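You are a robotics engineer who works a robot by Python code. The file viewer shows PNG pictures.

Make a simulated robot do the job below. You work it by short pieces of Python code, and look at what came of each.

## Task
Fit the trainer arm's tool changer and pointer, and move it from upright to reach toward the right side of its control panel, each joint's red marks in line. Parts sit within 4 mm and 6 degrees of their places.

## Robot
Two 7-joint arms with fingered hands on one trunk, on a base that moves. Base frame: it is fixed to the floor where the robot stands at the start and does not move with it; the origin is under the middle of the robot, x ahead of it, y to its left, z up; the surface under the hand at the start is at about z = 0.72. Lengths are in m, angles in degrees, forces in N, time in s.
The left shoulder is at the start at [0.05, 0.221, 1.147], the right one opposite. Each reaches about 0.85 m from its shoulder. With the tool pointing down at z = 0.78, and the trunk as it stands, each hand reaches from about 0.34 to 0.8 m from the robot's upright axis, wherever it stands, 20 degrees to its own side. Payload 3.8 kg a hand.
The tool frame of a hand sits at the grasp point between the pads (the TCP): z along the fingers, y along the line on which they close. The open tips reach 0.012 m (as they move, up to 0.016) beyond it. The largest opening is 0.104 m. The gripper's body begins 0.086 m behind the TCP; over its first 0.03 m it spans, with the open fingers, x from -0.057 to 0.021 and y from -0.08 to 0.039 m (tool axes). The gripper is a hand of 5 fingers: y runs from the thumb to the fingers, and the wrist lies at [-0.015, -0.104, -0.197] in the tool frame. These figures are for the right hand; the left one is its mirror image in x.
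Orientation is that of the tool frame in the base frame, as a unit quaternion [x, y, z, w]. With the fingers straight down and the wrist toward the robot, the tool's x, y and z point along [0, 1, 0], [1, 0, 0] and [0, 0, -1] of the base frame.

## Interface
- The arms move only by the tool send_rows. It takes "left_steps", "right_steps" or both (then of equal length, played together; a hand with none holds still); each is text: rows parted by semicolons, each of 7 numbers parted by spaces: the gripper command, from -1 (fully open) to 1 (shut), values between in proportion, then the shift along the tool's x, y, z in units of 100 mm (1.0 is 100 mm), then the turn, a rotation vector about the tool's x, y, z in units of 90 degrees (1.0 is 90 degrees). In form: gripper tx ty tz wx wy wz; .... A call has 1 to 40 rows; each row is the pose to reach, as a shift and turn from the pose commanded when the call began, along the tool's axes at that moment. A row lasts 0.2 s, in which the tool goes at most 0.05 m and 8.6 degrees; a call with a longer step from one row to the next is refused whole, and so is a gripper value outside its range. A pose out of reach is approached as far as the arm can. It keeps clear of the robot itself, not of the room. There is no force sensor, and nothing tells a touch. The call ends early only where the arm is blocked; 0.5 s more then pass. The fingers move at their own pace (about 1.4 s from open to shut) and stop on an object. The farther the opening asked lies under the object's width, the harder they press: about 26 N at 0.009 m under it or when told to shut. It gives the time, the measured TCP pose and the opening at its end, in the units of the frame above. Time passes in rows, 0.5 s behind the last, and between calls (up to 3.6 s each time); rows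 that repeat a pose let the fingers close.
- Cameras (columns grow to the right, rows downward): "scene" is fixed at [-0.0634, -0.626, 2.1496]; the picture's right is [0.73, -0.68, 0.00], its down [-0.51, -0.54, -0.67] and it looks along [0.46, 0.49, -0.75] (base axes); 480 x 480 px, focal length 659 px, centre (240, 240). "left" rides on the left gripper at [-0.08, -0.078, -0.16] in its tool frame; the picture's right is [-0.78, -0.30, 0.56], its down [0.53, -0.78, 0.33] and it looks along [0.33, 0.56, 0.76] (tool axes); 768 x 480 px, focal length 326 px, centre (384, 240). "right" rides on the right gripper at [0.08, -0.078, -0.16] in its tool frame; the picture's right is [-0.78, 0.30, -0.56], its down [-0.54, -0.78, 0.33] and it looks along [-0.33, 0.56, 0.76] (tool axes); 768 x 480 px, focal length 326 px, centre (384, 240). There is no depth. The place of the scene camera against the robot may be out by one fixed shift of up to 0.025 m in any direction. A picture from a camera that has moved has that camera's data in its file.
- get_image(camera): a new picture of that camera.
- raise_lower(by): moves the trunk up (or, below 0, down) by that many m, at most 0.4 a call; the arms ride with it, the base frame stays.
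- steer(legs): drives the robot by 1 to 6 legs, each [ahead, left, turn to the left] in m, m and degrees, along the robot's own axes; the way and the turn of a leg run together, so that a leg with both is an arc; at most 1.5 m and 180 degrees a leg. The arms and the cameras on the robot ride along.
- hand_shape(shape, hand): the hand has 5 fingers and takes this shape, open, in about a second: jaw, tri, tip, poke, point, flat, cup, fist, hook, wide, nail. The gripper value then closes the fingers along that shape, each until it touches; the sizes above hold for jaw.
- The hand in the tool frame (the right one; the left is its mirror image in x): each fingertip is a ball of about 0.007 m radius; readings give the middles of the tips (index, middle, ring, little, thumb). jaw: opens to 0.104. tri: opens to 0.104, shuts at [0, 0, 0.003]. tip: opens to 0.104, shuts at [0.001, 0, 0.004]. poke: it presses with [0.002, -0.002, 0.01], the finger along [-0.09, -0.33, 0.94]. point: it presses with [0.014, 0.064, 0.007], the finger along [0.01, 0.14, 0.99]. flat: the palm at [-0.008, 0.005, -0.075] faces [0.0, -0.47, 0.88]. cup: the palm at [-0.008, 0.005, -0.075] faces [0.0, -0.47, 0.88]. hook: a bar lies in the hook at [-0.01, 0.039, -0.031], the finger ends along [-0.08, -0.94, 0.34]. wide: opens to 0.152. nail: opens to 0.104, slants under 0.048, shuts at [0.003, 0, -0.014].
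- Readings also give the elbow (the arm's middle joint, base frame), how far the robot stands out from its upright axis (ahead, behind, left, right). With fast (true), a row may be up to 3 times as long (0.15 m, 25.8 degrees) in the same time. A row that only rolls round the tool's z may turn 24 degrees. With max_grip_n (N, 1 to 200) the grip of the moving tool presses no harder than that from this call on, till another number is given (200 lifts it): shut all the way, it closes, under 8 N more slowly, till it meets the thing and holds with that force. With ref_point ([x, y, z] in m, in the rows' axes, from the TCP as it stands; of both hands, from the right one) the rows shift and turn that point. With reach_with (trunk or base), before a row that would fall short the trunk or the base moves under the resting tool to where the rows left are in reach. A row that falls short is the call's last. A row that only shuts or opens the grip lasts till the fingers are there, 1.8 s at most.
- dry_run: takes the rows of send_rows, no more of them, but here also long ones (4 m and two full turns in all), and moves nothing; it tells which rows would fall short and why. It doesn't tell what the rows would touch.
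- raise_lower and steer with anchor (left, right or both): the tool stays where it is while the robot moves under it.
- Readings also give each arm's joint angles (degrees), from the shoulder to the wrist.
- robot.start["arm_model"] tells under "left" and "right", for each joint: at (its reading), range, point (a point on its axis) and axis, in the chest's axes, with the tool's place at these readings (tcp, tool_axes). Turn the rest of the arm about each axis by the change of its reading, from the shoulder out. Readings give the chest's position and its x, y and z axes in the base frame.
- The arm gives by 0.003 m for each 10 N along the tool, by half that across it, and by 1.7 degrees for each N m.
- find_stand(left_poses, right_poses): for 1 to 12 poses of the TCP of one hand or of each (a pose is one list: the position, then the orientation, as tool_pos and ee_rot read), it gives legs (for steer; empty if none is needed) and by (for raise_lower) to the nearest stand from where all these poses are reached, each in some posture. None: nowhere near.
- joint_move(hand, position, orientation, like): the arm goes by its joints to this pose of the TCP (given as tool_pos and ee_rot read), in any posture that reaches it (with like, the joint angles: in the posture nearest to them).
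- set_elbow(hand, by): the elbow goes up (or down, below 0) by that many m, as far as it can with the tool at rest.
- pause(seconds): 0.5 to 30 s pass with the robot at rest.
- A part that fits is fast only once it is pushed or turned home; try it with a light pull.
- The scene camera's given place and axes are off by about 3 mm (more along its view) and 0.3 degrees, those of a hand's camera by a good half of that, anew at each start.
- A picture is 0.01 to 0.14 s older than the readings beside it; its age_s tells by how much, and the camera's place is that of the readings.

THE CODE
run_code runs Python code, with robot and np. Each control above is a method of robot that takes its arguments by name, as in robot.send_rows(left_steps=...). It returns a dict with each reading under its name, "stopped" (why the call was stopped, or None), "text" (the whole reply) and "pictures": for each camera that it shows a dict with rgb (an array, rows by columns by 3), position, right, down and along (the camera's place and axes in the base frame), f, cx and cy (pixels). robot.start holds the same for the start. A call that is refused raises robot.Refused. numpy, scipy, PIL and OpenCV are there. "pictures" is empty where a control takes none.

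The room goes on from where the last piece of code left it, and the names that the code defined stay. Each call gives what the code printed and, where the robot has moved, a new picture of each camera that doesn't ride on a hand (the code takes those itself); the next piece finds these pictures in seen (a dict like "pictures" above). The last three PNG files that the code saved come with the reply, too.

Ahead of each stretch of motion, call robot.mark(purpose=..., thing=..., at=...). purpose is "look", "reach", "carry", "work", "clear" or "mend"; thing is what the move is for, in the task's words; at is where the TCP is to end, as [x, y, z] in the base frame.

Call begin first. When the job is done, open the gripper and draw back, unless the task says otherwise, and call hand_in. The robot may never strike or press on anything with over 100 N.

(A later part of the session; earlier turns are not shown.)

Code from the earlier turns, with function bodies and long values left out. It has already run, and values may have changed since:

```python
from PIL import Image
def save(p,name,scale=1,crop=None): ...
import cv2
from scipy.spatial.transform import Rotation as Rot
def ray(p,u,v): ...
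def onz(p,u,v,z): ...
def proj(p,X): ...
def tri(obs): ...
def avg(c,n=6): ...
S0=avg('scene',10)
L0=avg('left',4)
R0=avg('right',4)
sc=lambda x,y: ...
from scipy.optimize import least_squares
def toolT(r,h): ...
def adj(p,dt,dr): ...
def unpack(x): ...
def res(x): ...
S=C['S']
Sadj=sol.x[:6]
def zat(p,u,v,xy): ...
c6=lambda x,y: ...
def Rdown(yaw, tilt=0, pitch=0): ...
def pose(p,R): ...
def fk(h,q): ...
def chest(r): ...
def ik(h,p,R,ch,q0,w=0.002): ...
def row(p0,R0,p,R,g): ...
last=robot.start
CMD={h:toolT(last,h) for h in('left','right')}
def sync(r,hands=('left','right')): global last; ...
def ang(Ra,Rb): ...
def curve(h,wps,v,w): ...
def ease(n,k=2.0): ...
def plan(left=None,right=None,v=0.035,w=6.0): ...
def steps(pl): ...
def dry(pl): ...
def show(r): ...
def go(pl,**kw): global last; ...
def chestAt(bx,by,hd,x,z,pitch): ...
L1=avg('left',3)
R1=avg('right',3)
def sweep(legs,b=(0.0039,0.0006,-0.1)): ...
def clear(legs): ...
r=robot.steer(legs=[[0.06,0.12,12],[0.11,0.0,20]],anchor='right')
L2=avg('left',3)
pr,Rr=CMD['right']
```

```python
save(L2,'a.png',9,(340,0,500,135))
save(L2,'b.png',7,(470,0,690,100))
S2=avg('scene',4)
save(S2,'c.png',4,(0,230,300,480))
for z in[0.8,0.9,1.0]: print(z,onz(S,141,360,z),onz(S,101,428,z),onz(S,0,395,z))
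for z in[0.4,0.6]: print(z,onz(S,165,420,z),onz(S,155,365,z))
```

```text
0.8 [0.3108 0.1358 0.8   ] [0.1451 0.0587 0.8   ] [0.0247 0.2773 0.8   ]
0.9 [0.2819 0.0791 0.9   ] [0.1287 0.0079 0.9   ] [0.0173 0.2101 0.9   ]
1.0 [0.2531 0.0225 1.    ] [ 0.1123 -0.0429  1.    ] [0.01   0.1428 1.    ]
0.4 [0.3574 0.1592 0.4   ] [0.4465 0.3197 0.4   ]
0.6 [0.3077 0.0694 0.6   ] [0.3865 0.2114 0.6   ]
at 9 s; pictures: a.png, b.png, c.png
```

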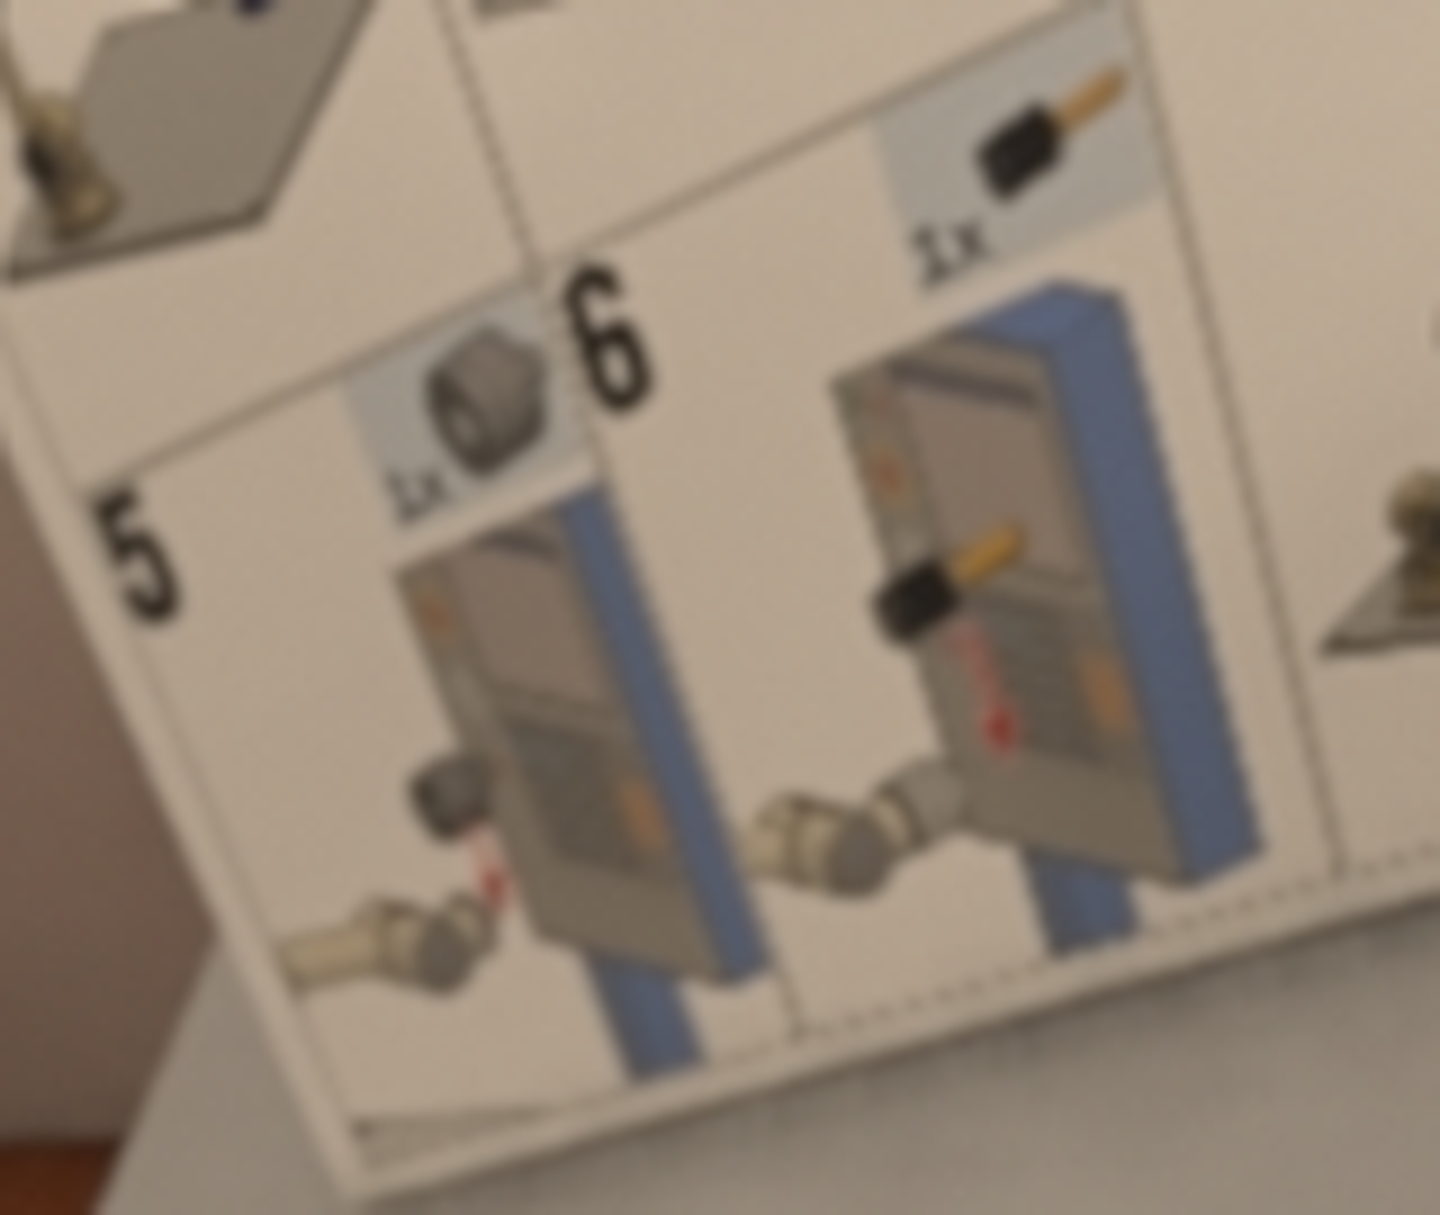

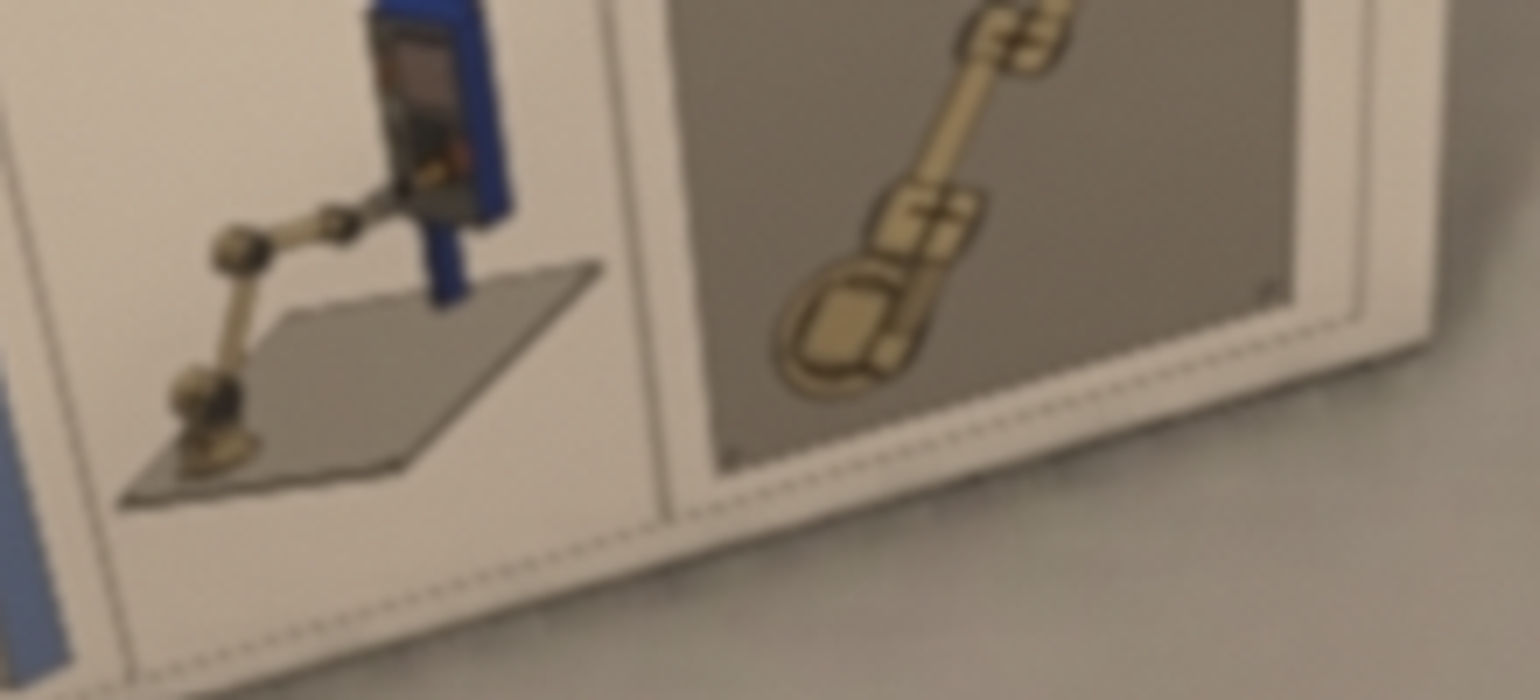

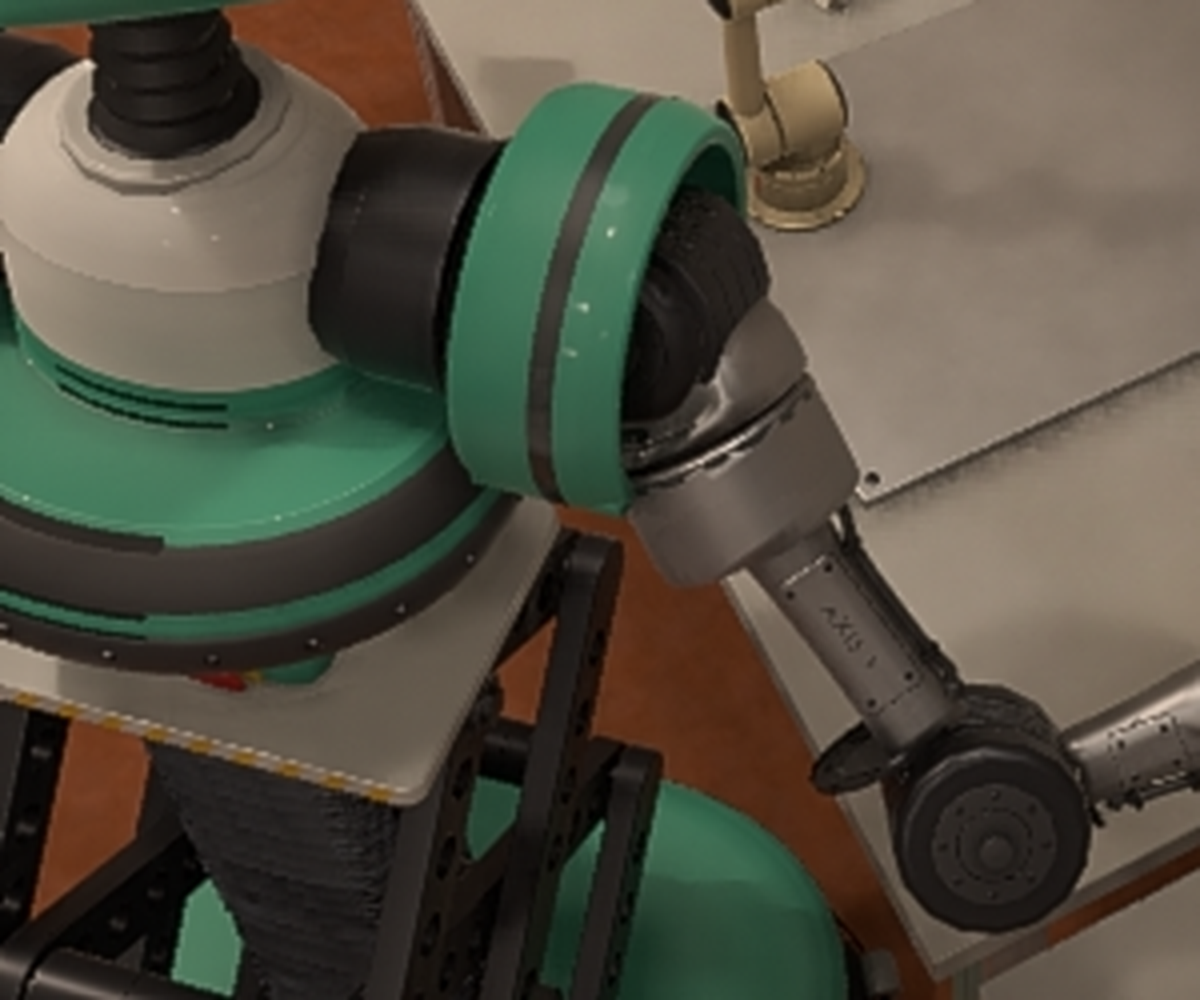

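```python
robot.mark(purpose='reach',thing='tool changer',at=[0.70,-0.22,0.87])
r=robot.raise_lower(by=-0.15,anchor='right');print(r['text']);sync(r)
Rg=Rdown(35,20)
pl=plan(right=[([0.86,-0.11,0.84],Rdown(30,17),-0.6),([0.94,-0.015,0.80],Rg,-0.3),([0.948,0,0.735],Rg,-0.3)]);dry(pl)
q=r['right_joint angles']
for x in pl['right']:
    q,e,a,pts=ik('right',x[0],x[1],chest(r),q);print(x[0],q.round(),round(e,1),pts[3],pts[5],x[0]+x[1]@[0.08,-0.078,-0.16])
```

```text
clock: 12.0
left_tool_pos: [0.3899, 0.5733, 0.7137]
left_ee_rot: [0.483, 0.869, -0.097, -0.052]
left_finger_gap: 0.1035
left_shape: jaw
left_fingertips: [[-0.0067, 0.0579, 0.0029], [0.0112, 0.0596, 0.0048], [0.0283, 0.0603, 0.0001], [0.0431, 0.0573, -0.019], [-0.0003, -0.0594, 0.0021]]
left_joint angles: [22.6, 36.1, -4.1, 143.9, 33.0, -110.0, 32.9]
left_elbow: [0.0651, 0.576, 0.7326]
right_tool_pos: [0.6969, -0.2225, 0.8715]
right_ee_rot: [0.572, 0.816, 0.051, -0.068]
right_finger_gap: 0.102
right_shape: tri
right_fingertips: [[0.0078, 0.058, 0.0028], [-0.0091, 0.0585, 0.0043], [-0.0243, -0.0068, -0.055], [-0.0364, -0.008, -0.0624], [-0.0004, -0.0605, 0.0015]]
right_joint angles: [-20.8, 47.7, 95.8, 102.3, 86.8, -103.9, -15.3]
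right_elbow: [0.3808, -0.2246, 0.8439]
trunk travel left (down, up): [-0.076, 0.381]
robot x, y, heading: [0.1465, 0.1634, 31.7]
stands out: [0.503, 0.33, 0.465, 0.699]
chest position: [0.2128, 0.2056, 0.9842]
chest axes: [[0.7902, 0.4905, -0.3676], [-0.5273, 0.8497, 0.0002], [0.3124, 0.1937, 0.93]]
the left hand was carried 0.011 m aside
[13] every row is in reach
right fingertips at the last pose, as now bent (base frame): [[0.991, 0.041, 0.734], [1.001, 0.029, 0.727], [0.967, -0.038, 0.777], [0.974, -0.049, 0.78], [0.899, -0.033, 0.732]]
[ 0.7053 -0.2183  0.8708] [ -21.   49.   95.  102.   87. -103.  -15.] 0.0 [ 0.3878 -0.2269  0.8446] [ 0.6238 -0.3014  1.0619] [ 0.6138 -0.1984  1.0421]
[ 0.7299 -0.2051  0.8683] [ -20.   52.   91.   99.   88. -101.  -15.] 0.0 [ 0.4033 -0.2287  0.8531] [ 0.6524 -0.2938  1.0585] [ 0.6395 -0.1907  1.0406]
[ 0.7614 -0.1862  0.8637] [-19.  57.  85.  94.  89. -97. -14.] 0.0 [ 0.4235 -0.2297  0.865 ] [ 0.6891 -0.2817  1.0527] [ 0.6725 -0.1788  1.0373]
[ 0.7912 -0.166   0.858 ] [-19.  61.  80.  90.  91. -93. -15.] 0.0 [ 0.4432 -0.2292  0.8781] [ 0.7241 -0.2677  1.0456] [ 0.7041 -0.1651  1.0326]
[ 0.8195 -0.1447  0.8514] [-18.  66.  74.  86.  94. -89. -15.] 0.0 [ 0.4627 -0.2271  0.8929] [ 0.7575 -0.252   1.0376] [ 0.7342 -0.1498  1.0268]
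[ 0.8462 -0.1224  0.8441] [-18.  71.  68.  81.  98. -84. -16.] 0.0 [ 0.4822 -0.2233  0.9102] [ 0.7891 -0.2346  1.0291] [ 0.7628 -0.1329  1.0202]
[ 0.872  -0.0983  0.8364] [-18.  77.  61.  76. 104. -78. -18.] 0.0 [ 0.5027 -0.2168  0.9313] [ 0.8198 -0.2149  1.0201] [ 0.7905 -0.1139  1.0131]
[ 0.8993 -0.068   0.8279] [-22.  86.  55.  70. 114. -72. -21.] 0.0 [ 0.5277 -0.204   0.9601] [ 0.8529 -0.1892  1.0101] [ 0.8203 -0.0891  1.0051]
[ 0.9235 -0.0382  0.8171] [-29.  95.  51.  63. 125. -66. -25.] 0.0 [ 0.5537 -0.1835  0.985 ] [ 0.8821 -0.163   0.9981] [ 0.8467 -0.0639  0.9947]
[ 0.9389 -0.0169  0.8025] [-35. 100.  51.  59. 133. -63. -29.] 0.0 [ 0.5716 -0.1655  0.9945] [ 0.9    -0.1435  0.9828] [ 0.8632 -0.0448  0.9802]
[ 0.9452 -0.0059  0.776 ] [-41. 102.  50.  58. 138. -59. -32.] 0.0 [ 0.58   -0.1566  0.9927] [ 0.9064 -0.1325  0.9563] [ 0.8696 -0.0338  0.9537]
[ 0.9478 -0.0008  0.7458] [-46. 104.  50.  57. 143. -55. -35.] 0.0 [ 0.5862 -0.1499  0.9873] [ 0.909  -0.1274  0.926 ] [ 0.8722 -0.0287  0.9235]
[0.948 0.    0.735] [-48. 104.  50.  56. 145. -54. -37.] 0.0 [ 0.588  -0.1479  0.9849] [ 0.9092 -0.1266  0.9152] [ 0.8724 -0.028   0.9127]
at 12 s; pictures: scene
```

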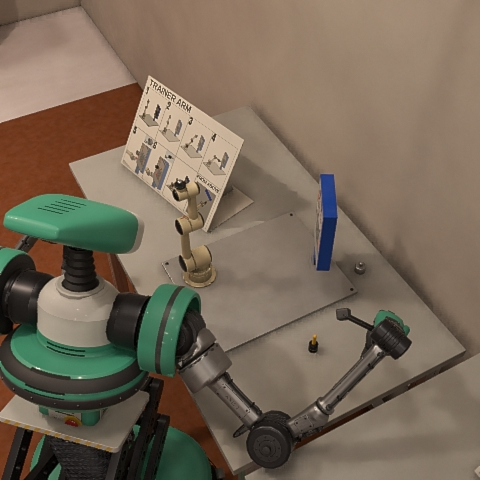

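```python
robot.mark(purpose='reach',thing='tool changer',at=[0.945,-0.008,0.785])
pl=plan(right=[([0.86,-0.115,0.84],Rdown(30,17),-0.6),([0.935,-0.025,0.805],Rg,-0.25),([0.945,-0.008,0.785],Rg,-0.2)])
r=go(pl);print(r['right_fingertips'])
R3=avg('right',4);save(R3,'r.png',2)
u,v=proj(R3,[0.948,0,0.73]);print(u,v);save(R3,'a.png',10,(int(u)-60,int(v)-50,int(u)+60,int(v)+50))
```

```text
left [0.3888 0.5716 0.7122] err mm [-1.1 -1.7 -1.5] deg [ 0.   0.1 -0.1] gap 0.1035 q [23.2, 36.2, -4.0, 144.2, 33.4, -110.5, 33.2] elbow [0.0708, 0.5784, 0.7339]
right [ 0.9453 -0.0071  0.7827] err mm [ 0.3  0.9 -2.3] deg [-0.3 -0.   0.1] gap 0.0621 q [-32.1, 103.7, 40.5, 57.7, 140.8, -59.1, -32.1] elbow [0.5783, -0.1551, 1.0006]
stopped None base [0.1465, 0.1634, 31.7] chest [0.2145, 0.208, 0.9818] [0.7886, 0.4895, -0.3722] t 14.6
[[0.009, 0.0377, 0.0036], [-0.0098, 0.0384, 0.0045], [-0.0243, -0.0068, -0.055], [-0.0364, -0.008, -0.0624], [-0.0005, -0.0396, 0.0028]]
355.48704056288807 319.17046515075765
at 15 s; pictures: scene, r.png, a.png
```

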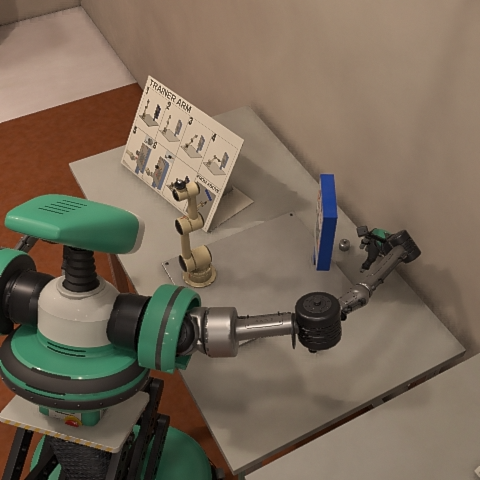

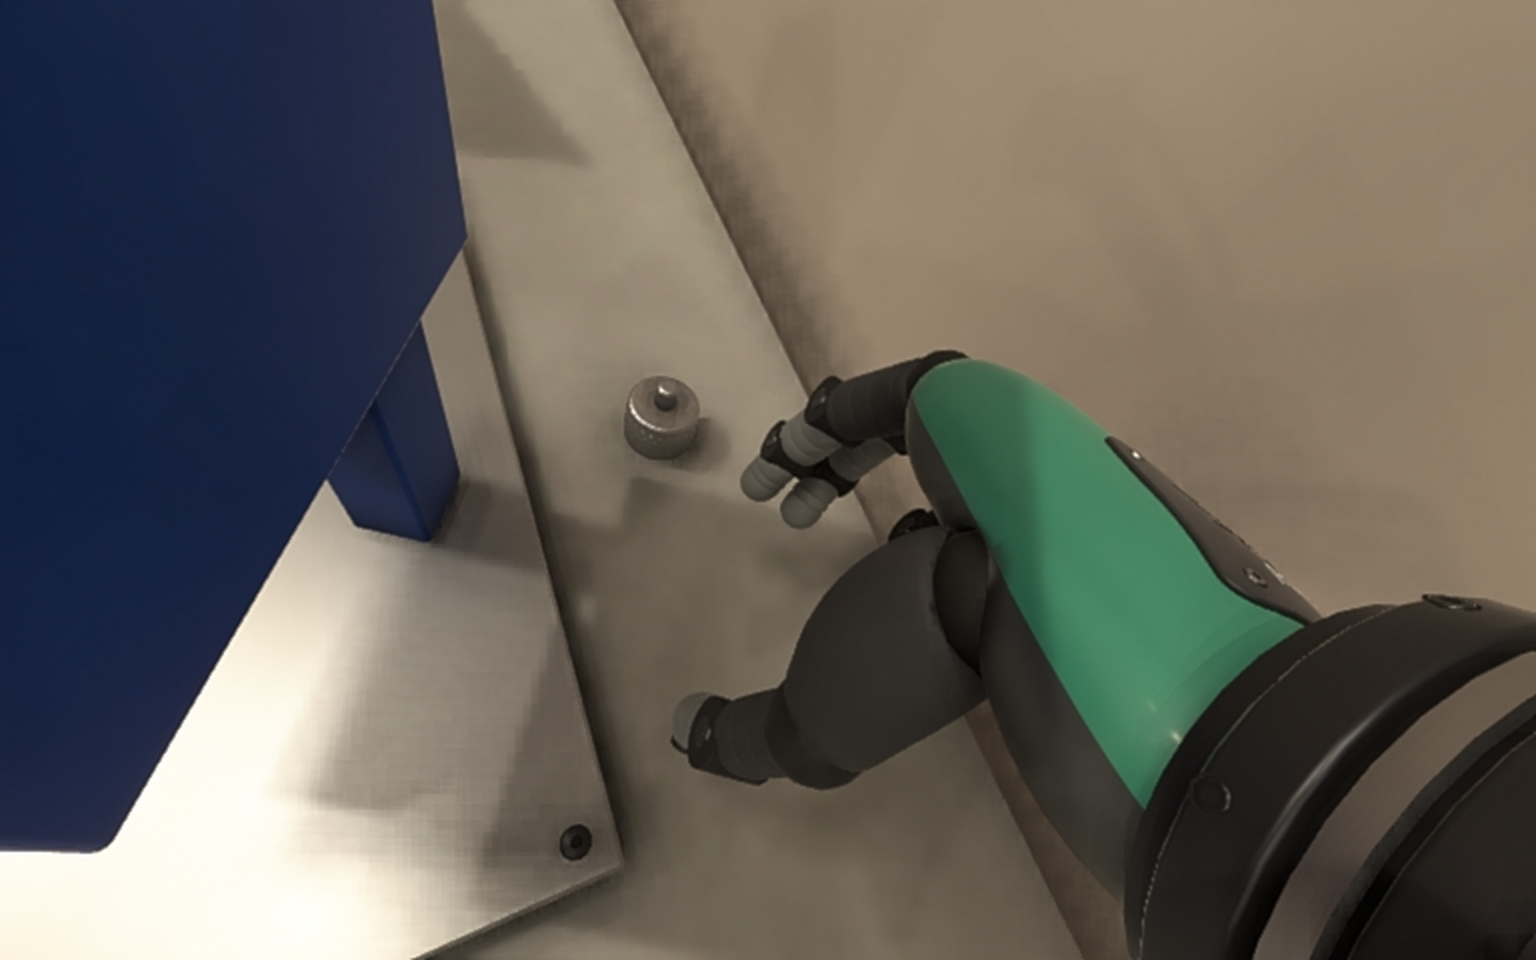

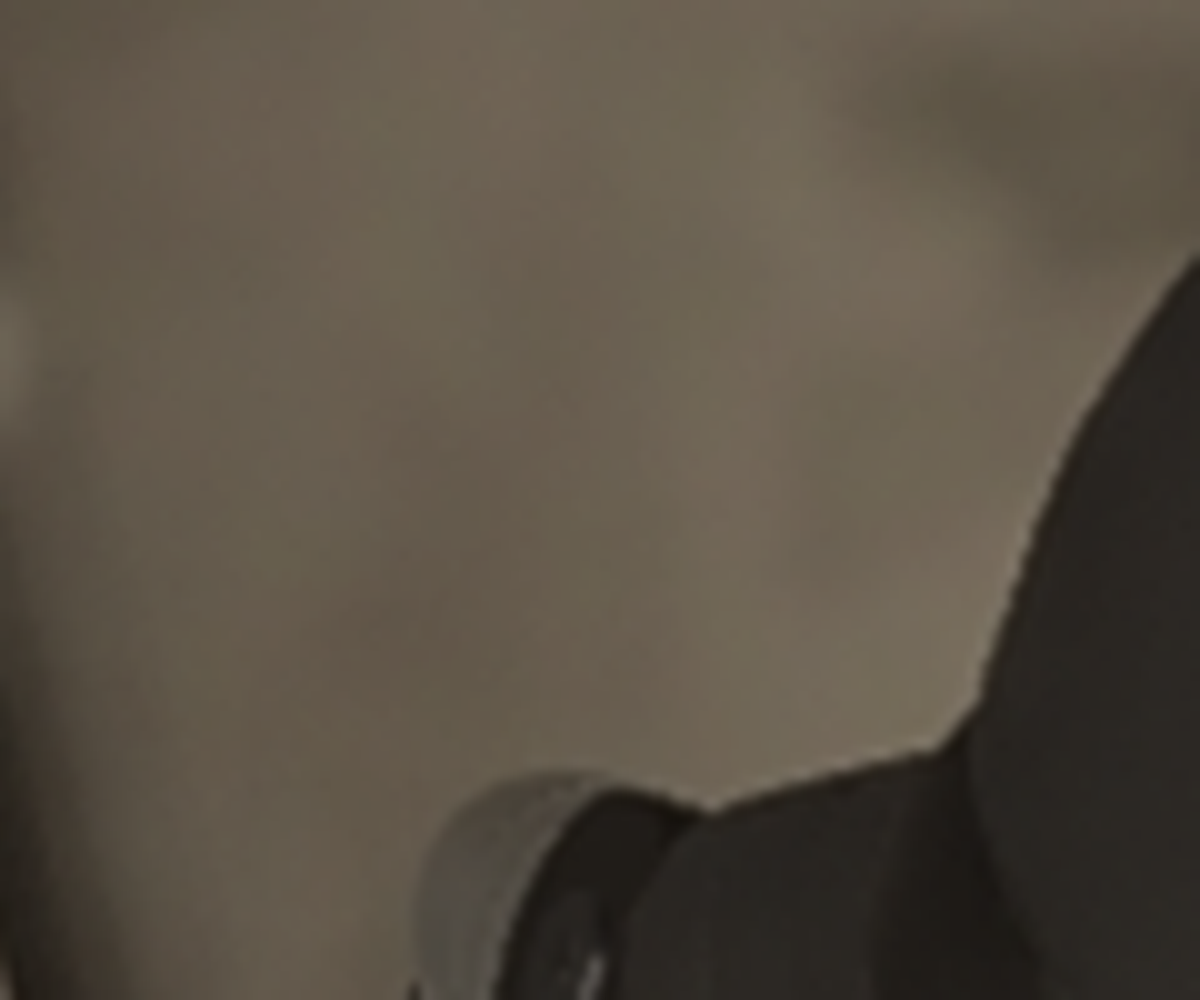

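```python
S3=avg('scene',5)
def Sfix(p): return adj(p,Sadj[:3],Sadj[3:])
S3=Sfix(S3)
save(R3,'a.png',14,(295,175,370,245));save(S3,'b.png',8,(300,200,430,310))
print(onz(R3,661/2,430/2,0.7175),onz(S3,344,246,0.7175))
print('screw',tri([(R0,259.5,10.5),(R1,620/2,257/2),(R3,575/2,842/2)]),onz(R3,575/2,842/2,0.733))
print('panel back-left bottom',onz(R3,467/2,238/2,0.824),'back-right bottom',onz(R3,110/2,851/2,0.824))
print('far edge',onz(R3,612/2,0,0.7175),onz(R3,805/2,390/2,0.7175),onz(R3,1080/2,955/2,0.7175))
print('post',onz(R3,460/2,478/2,0.732),onz(R3,432/2,541/2,0.732))
print(np.abs(S3['rgb'].astype(float)-S0['rgb'])[160:290,165:225].mean())
```

```text
[0.9866 0.0918 0.7175] [0.9862 0.0902 0.7175]
screw (array([ 0.8783, -0.0298,  0.7324]), [array([-0.6, -0.1]), array([-0.3, -0.3]), array([1.5, 1.1])]) [ 0.8779 -0.0288  0.733 ]
panel back-left bottom [0.923  0.1149 0.824 ] back-right bottom [0.8197 0.0098 0.824 ]
far edge [1.1518 0.4164 0.7175] [1.0638 0.0798 0.7175] [ 0.9989 -0.1618  0.7175]
post [0.9022 0.0998 0.732 ] [0.8839 0.081  0.732 ]
10.828333333333333
at 15 s; pictures: a.png, b.png
```

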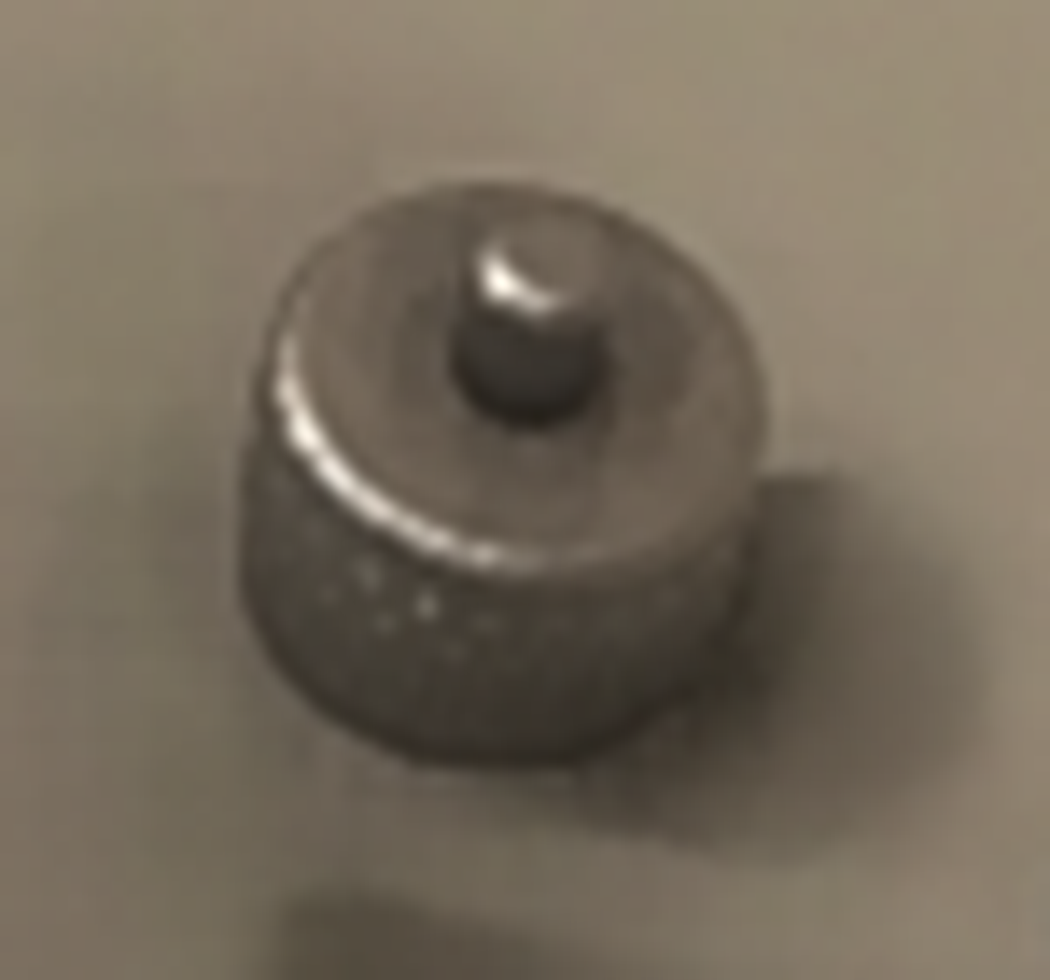

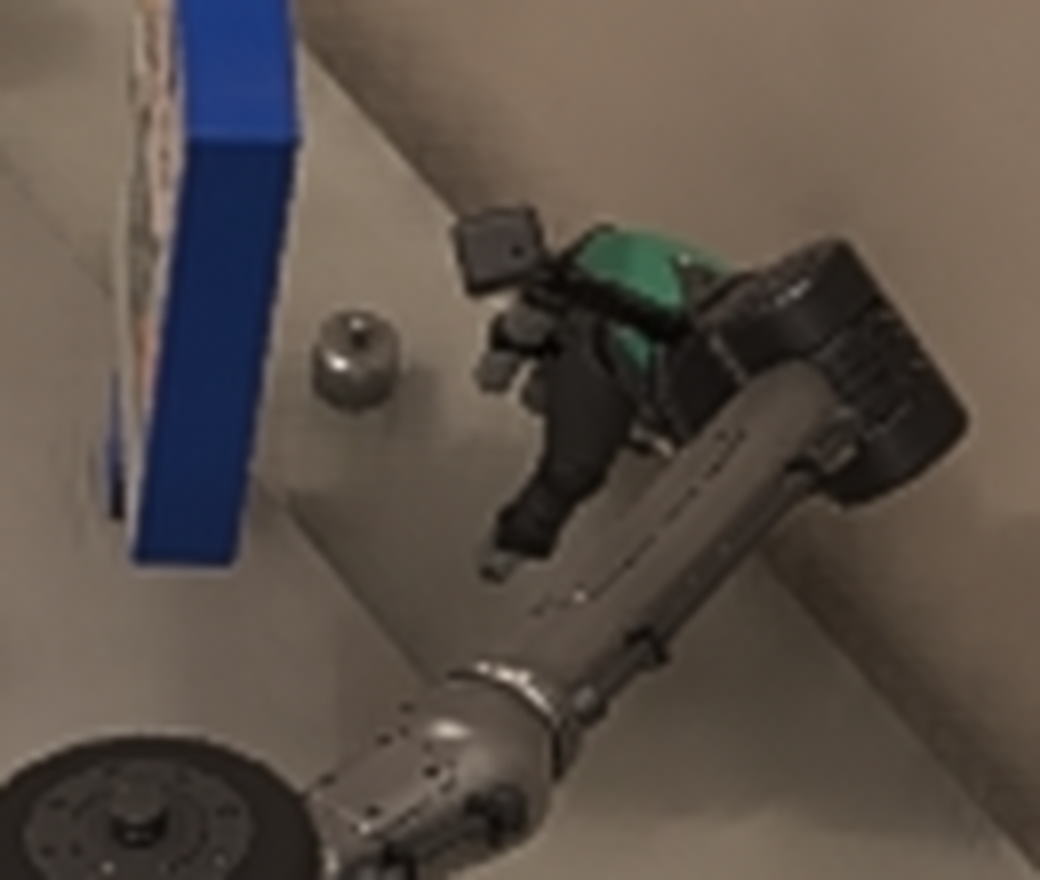

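```python
save(L2,'a.png',6,(200,80,420,230))
w=[onz(L2,u/2,v/2,0.0) for u,v in[(487,260),(624,256),(703,254)]];print(w)
e0=np.array([0.9989,-0.1618]);e1=np.array([1.1518,0.4164]);t=(e1-e0)/np.linalg.norm(e1-e0);nw=np.array([t[1],-t[0]])
print(nw,[(x[:2]-e0)@nw for x in w])
w2=[onz(S,u,v,0.0) for u,v in[(80,6),(105,45),(135,82)]];print(w2,[(x[:2]-e0)@nw for x in w2])
pb=np.array([0.8197,0.0098]);npn=np.array([0.713,-0.701])
c=np.array([0.9865,0.091,0.733])
for yaw in[10,20,30,40]:
  for tilt in[20,25,30,35]:
    R=Rdown(yaw,tilt)
    cam=c+R@[0.08,-0.078,-0.16]
    pts=np.array([[-0.058,0.035,-0.06],[-0.05,0.041,-0.03],[-0.02,0.056,-0.02],[-0.055,0.0,-0.11]])@R.T+c
    q,e,a,J=ik('right',c,R,chest(last),last['right_joint angles'])
    fa=min(np.linalg.norm((J[3]+(J[5]-J[3])*s)[:2]-pb) for s in np.linspace(0,1,30))
    print(yaw,tilt,'cam-panel %.3f'%((cam[:2]-pb)@npn),'hand past edge %.3f'%np.max((pts[:,:2]-e0)@nw),'wrist %.3f'%((J[5][:2]-e0)@nw),'low %.3f'%pts[:,2].min(),'forearm %.3f'%fa,'elbow %.0f err %.1f'%(q[3],e))
```

```text
[array([1.8505, 2.9543, 0.    ]), array([1.606 , 2.0413, 0.    ]), array([1.5071, 1.676 , 0.    ])]
[ 0.9668 -0.2557] [np.float64(0.0266564739312633), np.float64(0.023669854932757185), np.float64(0.02144233241813731)]
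[array([1.8247, 2.9263, 0.    ]), array([1.6804, 2.4466, 0.    ]), array([1.5869, 2.0276, 0.    ])] [np.float64(0.008847787518823341), np.float64(-0.00797944006198623), np.float64(0.008726925135512877)]
10 20 cam-panel 0.000 hand past edge -0.013 wrist -0.137 low 0.744 forearm 0.042 elbow 71 err 0.0
10 25 cam-panel 0.013 hand past edge -0.012 wrist -0.131 low 0.739 forearm 0.055 elbow 69 err 0.0
10 30 cam-panel 0.025 hand past edge -0.011 wrist -0.125 low 0.734 forearm 0.068 elbow 67 err 0.0
10 35 cam-panel 0.038 hand past edge -0.010 wrist -0.119 low 0.729 forearm 0.079 elbow 64 err 0.0
20 20 cam-panel 0.010 hand past edge -0.005 wrist -0.116 low 0.744 forearm 0.056 elbow 63 err 0.0
20 25 cam-panel 0.024 hand past edge -0.003 wrist -0.107 low 0.739 forearm 0.067 elbow 60 err 0.0
20 30 cam-panel 0.038 hand past edge -0.002 wrist -0.099 low 0.734 forearm 0.078 elbow 56 err 0.0
20 35 cam-panel 0.052 hand past edge -0.001 wrist -0.091 low 0.729 forearm 0.087 elbow 52 err 0.0
30 20 cam-panel 0.021 hand past edge 0.001 wrist -0.093 low 0.744 forearm 0.063 elbow 53 err 0.0
30 25 cam-panel 0.036 hand past edge 0.003 wrist -0.082 low 0.739 forearm 0.070 elbow 48 err 0.0
30 30 cam-panel 0.052 hand past edge 0.005 wrist -0.072 low 0.734 forearm 0.076 elbow 41 err 0.0
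30 35 cam-panel 0.066 hand past edge 0.006 wrist -0.073 low 0.729 forearm 0.082 elbow 41 err 5.2
40 20 cam-panel 0.034 hand past edge 0.005 wrist -0.070 low 0.744 forearm 0.059 elbow 39 err 0.0
40 25 cam-panel 0.050 hand past edge 0.007 wrist -0.062 low 0.739 forearm 0.061 elbow 33 err 2.0
40 30 cam-panel 0.065 hand past edge 0.009 wrist -0.064 low 0.734 forearm 0.068 elbow 35 err 8.8
40 35 cam-panel 0.081 hand past edge 0.012 wrist -0.066 low 0.729 forearm 0.074 elbow 37 err 15.5
at 15 s; pictures: a.png
```

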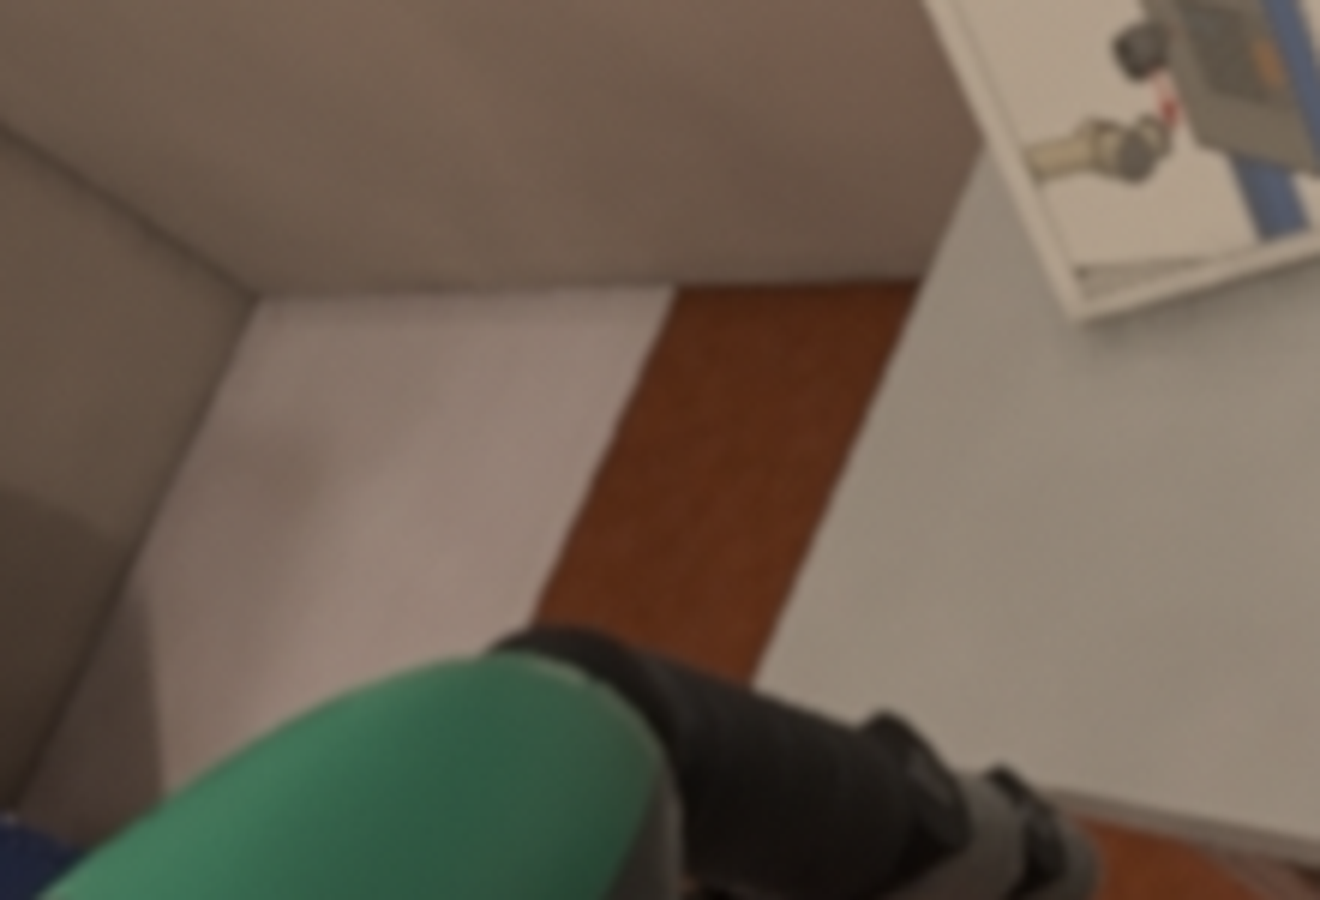

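```python
def basis(a):
    a=np.array(a,float);a/=np.linalg.norm(a);e=np.cross(a,[0.1,0.9,0.13]);e/=np.linalg.norm(e);return a,e,np.cross(a,e)
def circ(c,a,r,n=90):
    a,e,f=basis(a);t=np.linspace(0,2*np.pi,n)[:,None];return np.array(c)+r*(e*np.cos(t)+f*np.sin(t))
def cyl(p,c,a,r,h0,h1):
    a=np.array(a,float);a/=np.linalg.norm(a);c=np.array(c)
    v=p['position']-c;v=v-a*(v@a);D=np.linalg.norm(v);v/=D;w=np.cross(a,v);cs=r/D;sn=np.sqrt(max(0,1-cs*cs))
    L=[circ(c+a*h0,a,r),circ(c+a*h1,a,r)]
    for s in(1,-1):
        o=r*(cs*v+s*sn*w);L.append(np.linspace(c+a*h0+o,c+a*h1+o,20))
    return L
def ball(p,c,r): return [circ(c,p['position']-c,r)]
def over(p,curves,crop,sc,name=None,gain=1.0,col=(0,255,255)):
    im=np.array(Image.fromarray(np.clip(p['rgb']*float(gain),0,255).astype(np.uint8)).crop(crop).resize(((crop[2]-crop[0])*sc,(crop[3]-crop[1])*sc),Image.BICUBIC))
    for cv in curves:
        uv=(proj(p,np.atleast_2d(cv))-np.array(crop[:2]))*sc-0.5
        if len(uv)==1: cv2.circle(im,tuple(np.round(uv[0]).astype(int)),3,(255,0,255),-1)
        else: cv2.polylines(im,[np.round(uv*16).astype(np.int32)],False,col,1,cv2.LINE_AA,4)
    if name: Image.fromarray(im).save(name)
    return im
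def dcurve(p,cv,uv):
    P=proj(p,cv);A=P[:-1];B=P[1:];d=B-A;out=[]
    for x in np.atleast_2d(uv):
        t=np.clip(((x-A)*d).sum(1)/((d*d).sum(1)+1e-12),0,1);q=A+d*t[:,None];k=np.argmin(((q-x)**2).sum(1))
        out.append(np.sign(d[k,0]*(x-q[k])[1]-d[k,1]*(x-q[k])[0])*np.linalg.norm(x-q[k]))
    return np.array(out)
def px(pts,off,sc): return np.array(pts,float)/sc+np.array(off)
top=px([(305,265),(380,205),(480,182),(600,200),(700,265),(755,345),(768,420)],(295,175),14)
bot=px([(242,570),(280,665),(380,742),(510,768),(620,742),(700,675),(745,590)],(295,175),14)
Z=[0,0,1]
for ztab in[0.7175,0.72]:
    f=lambda x:np.r_[dcurve(R3,circ([x[0],x[1],ztab],Z,x[2]),bot),dcurve(R3,circ([x[0],x[1],ztab+x[3]],Z,x[2]-0.0005),top)]
    s=least_squares(f,[0.9865,0.091,0.0145,0.023],x_scale=0.001,diff_step=1e-5);print(ztab,s.x,np.round(s.fun,1))
ch=s.x
print('pin top',zat(R3,*px((540,258),(295,175),14),ch[:2]))
p,R=toolT(last,'right');tips=np.array(last['right_fingertips'])@R.T+p
cv=cyl(R3,[ch[0],ch[1],0.72],Z,ch[2],0,ch[3])
for i in(0,1,4): cv+=ball(R3,tips[i],0.007)
over(R3,cv,(290,175,450,400),5,'a.png',1.4)
# right-camera-only triangulation of table-level features
for n,o in {'ptr':[(R0,208.7,101.0),(R1,361/2,467/2)],'corner':[(R0,542/2,38/2),(R1,643/2,270/2),(R3,622/2,866/2)]}.items(): print(n,tri(o))
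```

```text
0.7175 [0.9863 0.0925 0.0159 0.0182] [-0.4  0.1  0.2  0.1 -0.1 -0.2  0.8 -0.1  0.1  0.2  0.2 -0.1 -0.4 -0.5]
0.72 [0.9852 0.0912 0.0157 0.018 ] [-0.4  0.1  0.2  0.1 -0.1 -0.2  0.8 -0.1  0.1  0.2  0.2 -0.1 -0.4 -0.5]
pin top [0.9846 0.0917 0.7504]
ptr (array([ 0.6719, -0.0828,  0.779 ]), [array([-0.3, -0.4]), array([0.3, 0.4])])
corner (array([ 0.8864, -0.0433,  0.7288]), [array([-0.4, -0.7]), array([-0.4,  0.4]), array([1.4, 0.7])])
at 15 s; pictures: a.png
```

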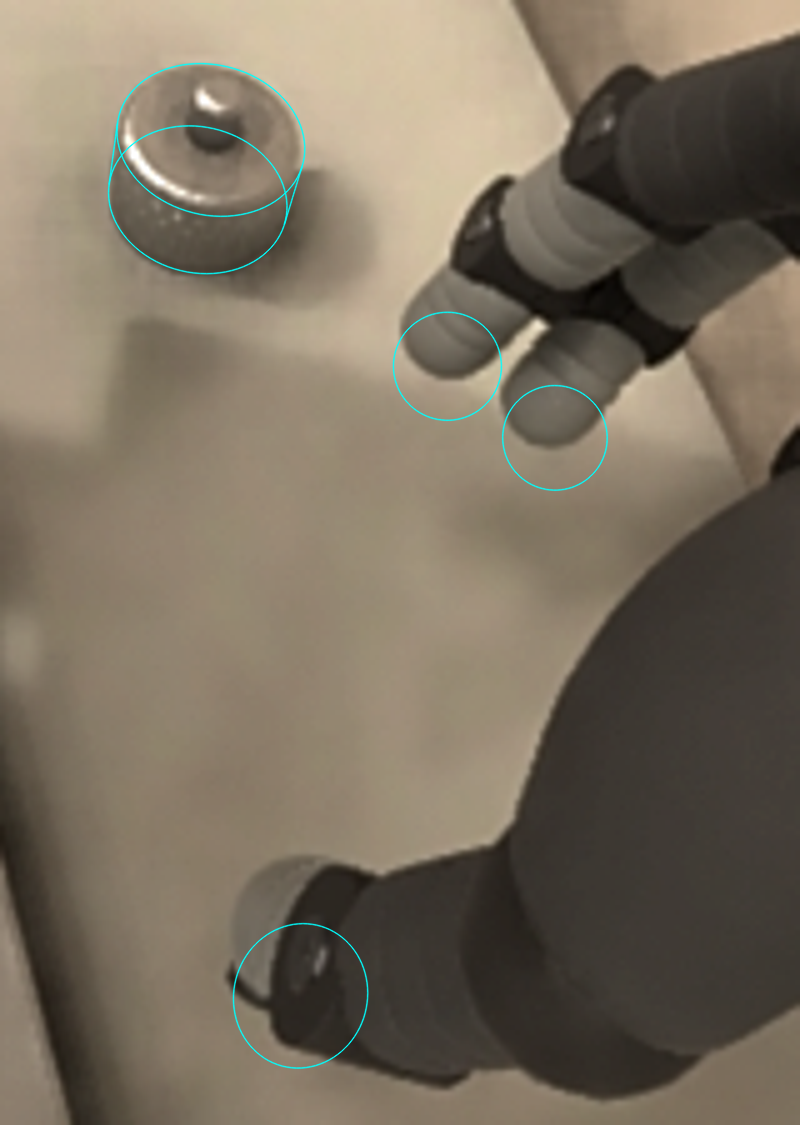

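```python
def camtool(p,r,h):
    t,R=toolT(r,h);return R.T@(p['position']-t),R.T@p['right'],R.T@p['down'],R.T@p['along']
print(camtool(R3,last,'right'));print(camtool(R0,robot.start,'right'))
rr=robot.get_image(camera='right');print(rr.keys())
ims=[]
for p,h in((R0,'right'),(L0,'left')):
    t,R=toolT(robot.start,h);tp=np.array(robot.start[h+'_fingertips'])@R.T+t
    cv=[]
    for i in range(5): cv+=ball(p,tp[i],0.007)
    ims.append(over(p,cv,(300,180,470,440),4,None,1.4))
Image.fromarray(np.hstack(ims)).save('a.png')
rd=robot.dry_run(right_steps='-0.2 0 0 0 0 0 0');print(rd['text']);print(tips)
```

```text
(array([ 0.0804, -0.0752, -0.1605]), array([-0.7769,  0.2928, -0.5575]), array([-0.5332, -0.7769,  0.3349]), array([-0.335 ,  0.5574,  0.7596]))
(array([ 0.082 , -0.0771, -0.1596]), array([-0.7753,  0.2946, -0.5587]), array([-0.5354, -0.7758,  0.3337]), array([-0.3352,  0.5579,  0.7592]))
dict_keys(['stopped', 'text', 'taken', 'pictures'])
every row is in reach
right fingertips at the last pose, as now bent (base frame): [[0.971, 0.022, 0.783], [0.981, 0.009, 0.777], [0.964, -0.046, 0.827], [0.971, -0.057, 0.83], [0.913, -0.029, 0.781]]
[[ 0.9706  0.0225  0.7823]
 [ 0.9811  0.0087  0.775 ]
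 [ 0.9637 -0.0449  0.8262]
 [ 0.9707 -0.0569  0.8291]
 [ 0.9126 -0.0295  0.78  ]]
at 15 s; pictures: scene, a.png
```

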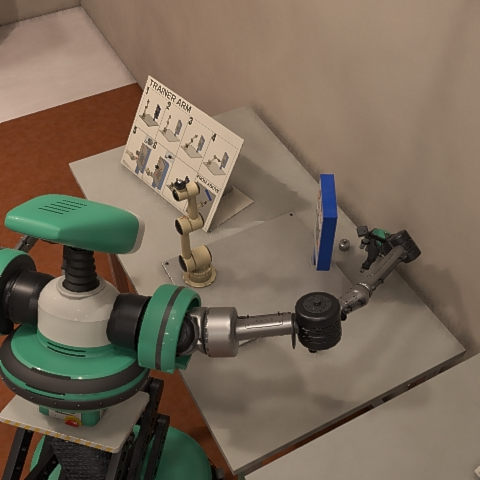

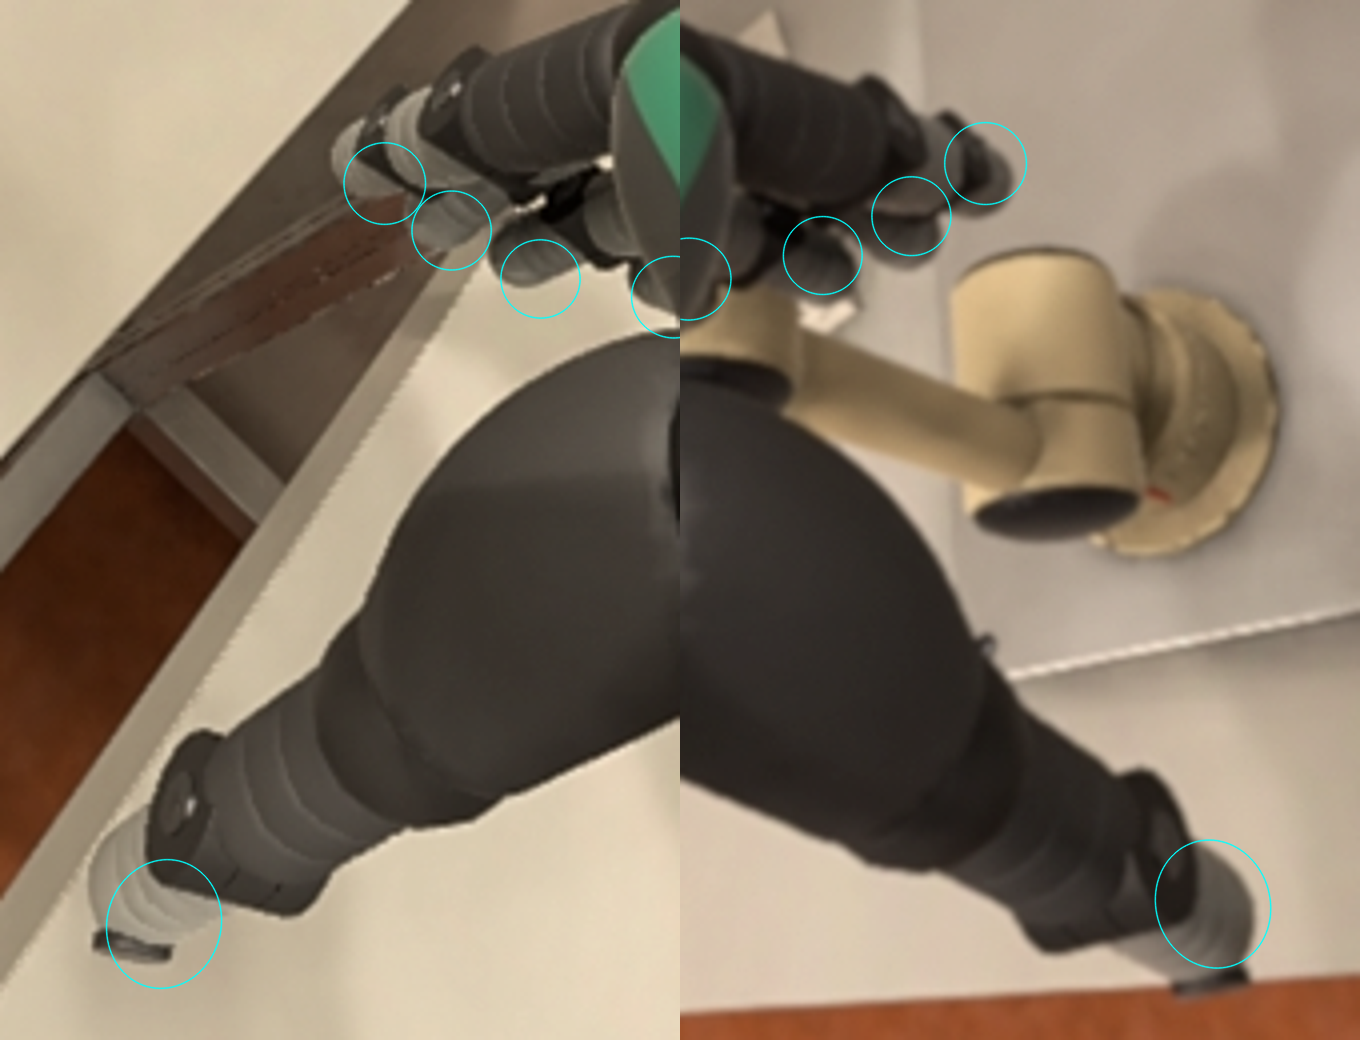

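```python
MOUNT={'right':dict(p=np.array([0.0805,-0.078,-0.16]),right=np.array([-0.7763,0.2955,-0.557]),down=np.array([-0.5346,-0.777,0.3325]),along=np.array([-0.3345,0.556,0.761]))}
MOUNT['left']={k:v*np.array([-1,1,1])*(-1 if k=='right' else 1) for k,v in MOUNT['right'].items()}
DM={'right':np.r_[0.003*MOUNT['right']['down']+0.001*MOUNT['right']['right'],0,0,0],'left':np.zeros(6)}
def camT(p,h):
    m=MOUNT[h];A=np.array([m['right'],m['down'],m['along']]).T;B=np.array([p['right'],p['down'],p['along']]).T
    U,_,Vt=np.linalg.svd(B@A.T);R=U@Vt
    return p['position']-R@m['p'],R
def camat(p,h,t,R,d=None):
    m=MOUNT[h];d=DM[h] if d is None else d;q=dict(p);Q=R@Rot.from_rotvec(d[3:]).as_matrix()
    q['position']=t+R@(m['p']+d[:3])
    for k in('right','down','along'): q[k]=Q@m[k]
    return q
def meanT(Ts):
    return np.mean([t for t,R in Ts],0),Rot.from_matrix(np.array([R for t,R in Ts])).mean().as_matrix()
print(camT(R3,'right')[0],toolT(last,'right')[0],CMD['right'][0])
R3c=camat(R3,'right',*meanT([camT(R3,'right'),toolT(last,'right')]))
f=lambda x:np.r_[dcurve(R3c,circ([x[0],x[1],0.719],Z,x[2]),bot),dcurve(R3c,circ([x[0],x[1],0.719+x[3]],Z,x[2]-0.0005),top)]
ch=least_squares(f,[0.9865,0.091,0.0145,0.023],x_scale=0.001,diff_step=1e-5).x;print(ch)
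Rg=Rdown(27,28)
hov=np.array([ch[0],ch[1],0.773])
pl=plan(right=[([0.968,0.045,0.786],Rdown(30,26),-0.2),(hov+[-0.002,-0.005,0.007],Rg,-0.15),(hov,Rg,-0.15)],v=0.025);dry(pl)
print([round((( x[0]+x[1]@[0.08,-0.078,-0.16])[:2]-pb)@npn,3) for x in pl['right']])
print(robot.dry_run(right_steps=row(*CMD['right'],[ch[0],ch[1],0.733],Rg,-0.15))['text'])
```

```text
[ 0.9481 -0.0056  0.7832] [ 0.9453 -0.0071  0.7827] [ 0.945 -0.008  0.785]
[0.9829 0.0872 0.0157 0.018 ]
[6] every row is in reach
right fingertips at the last pose, as now bent (base frame): [[1.013, 0.114, 0.772], [1.02, 0.1, 0.764], [0.999, 0.042, 0.809], [1.004, 0.03, 0.81], [0.948, 0.071, 0.769]]
[np.float64(0.067), np.float64(0.065), np.float64(0.06), np.float64(0.05), np.float64(0.043), np.float64(0.042)]
every row is in reach
right fingertips at the last pose, as now bent (base frame): [[1.013, 0.114, 0.732], [1.02, 0.1, 0.724], [0.999, 0.042, 0.769], [1.004, 0.03, 0.77], [0.948, 0.071, 0.729]]
at 15 s; pictures: scene
```

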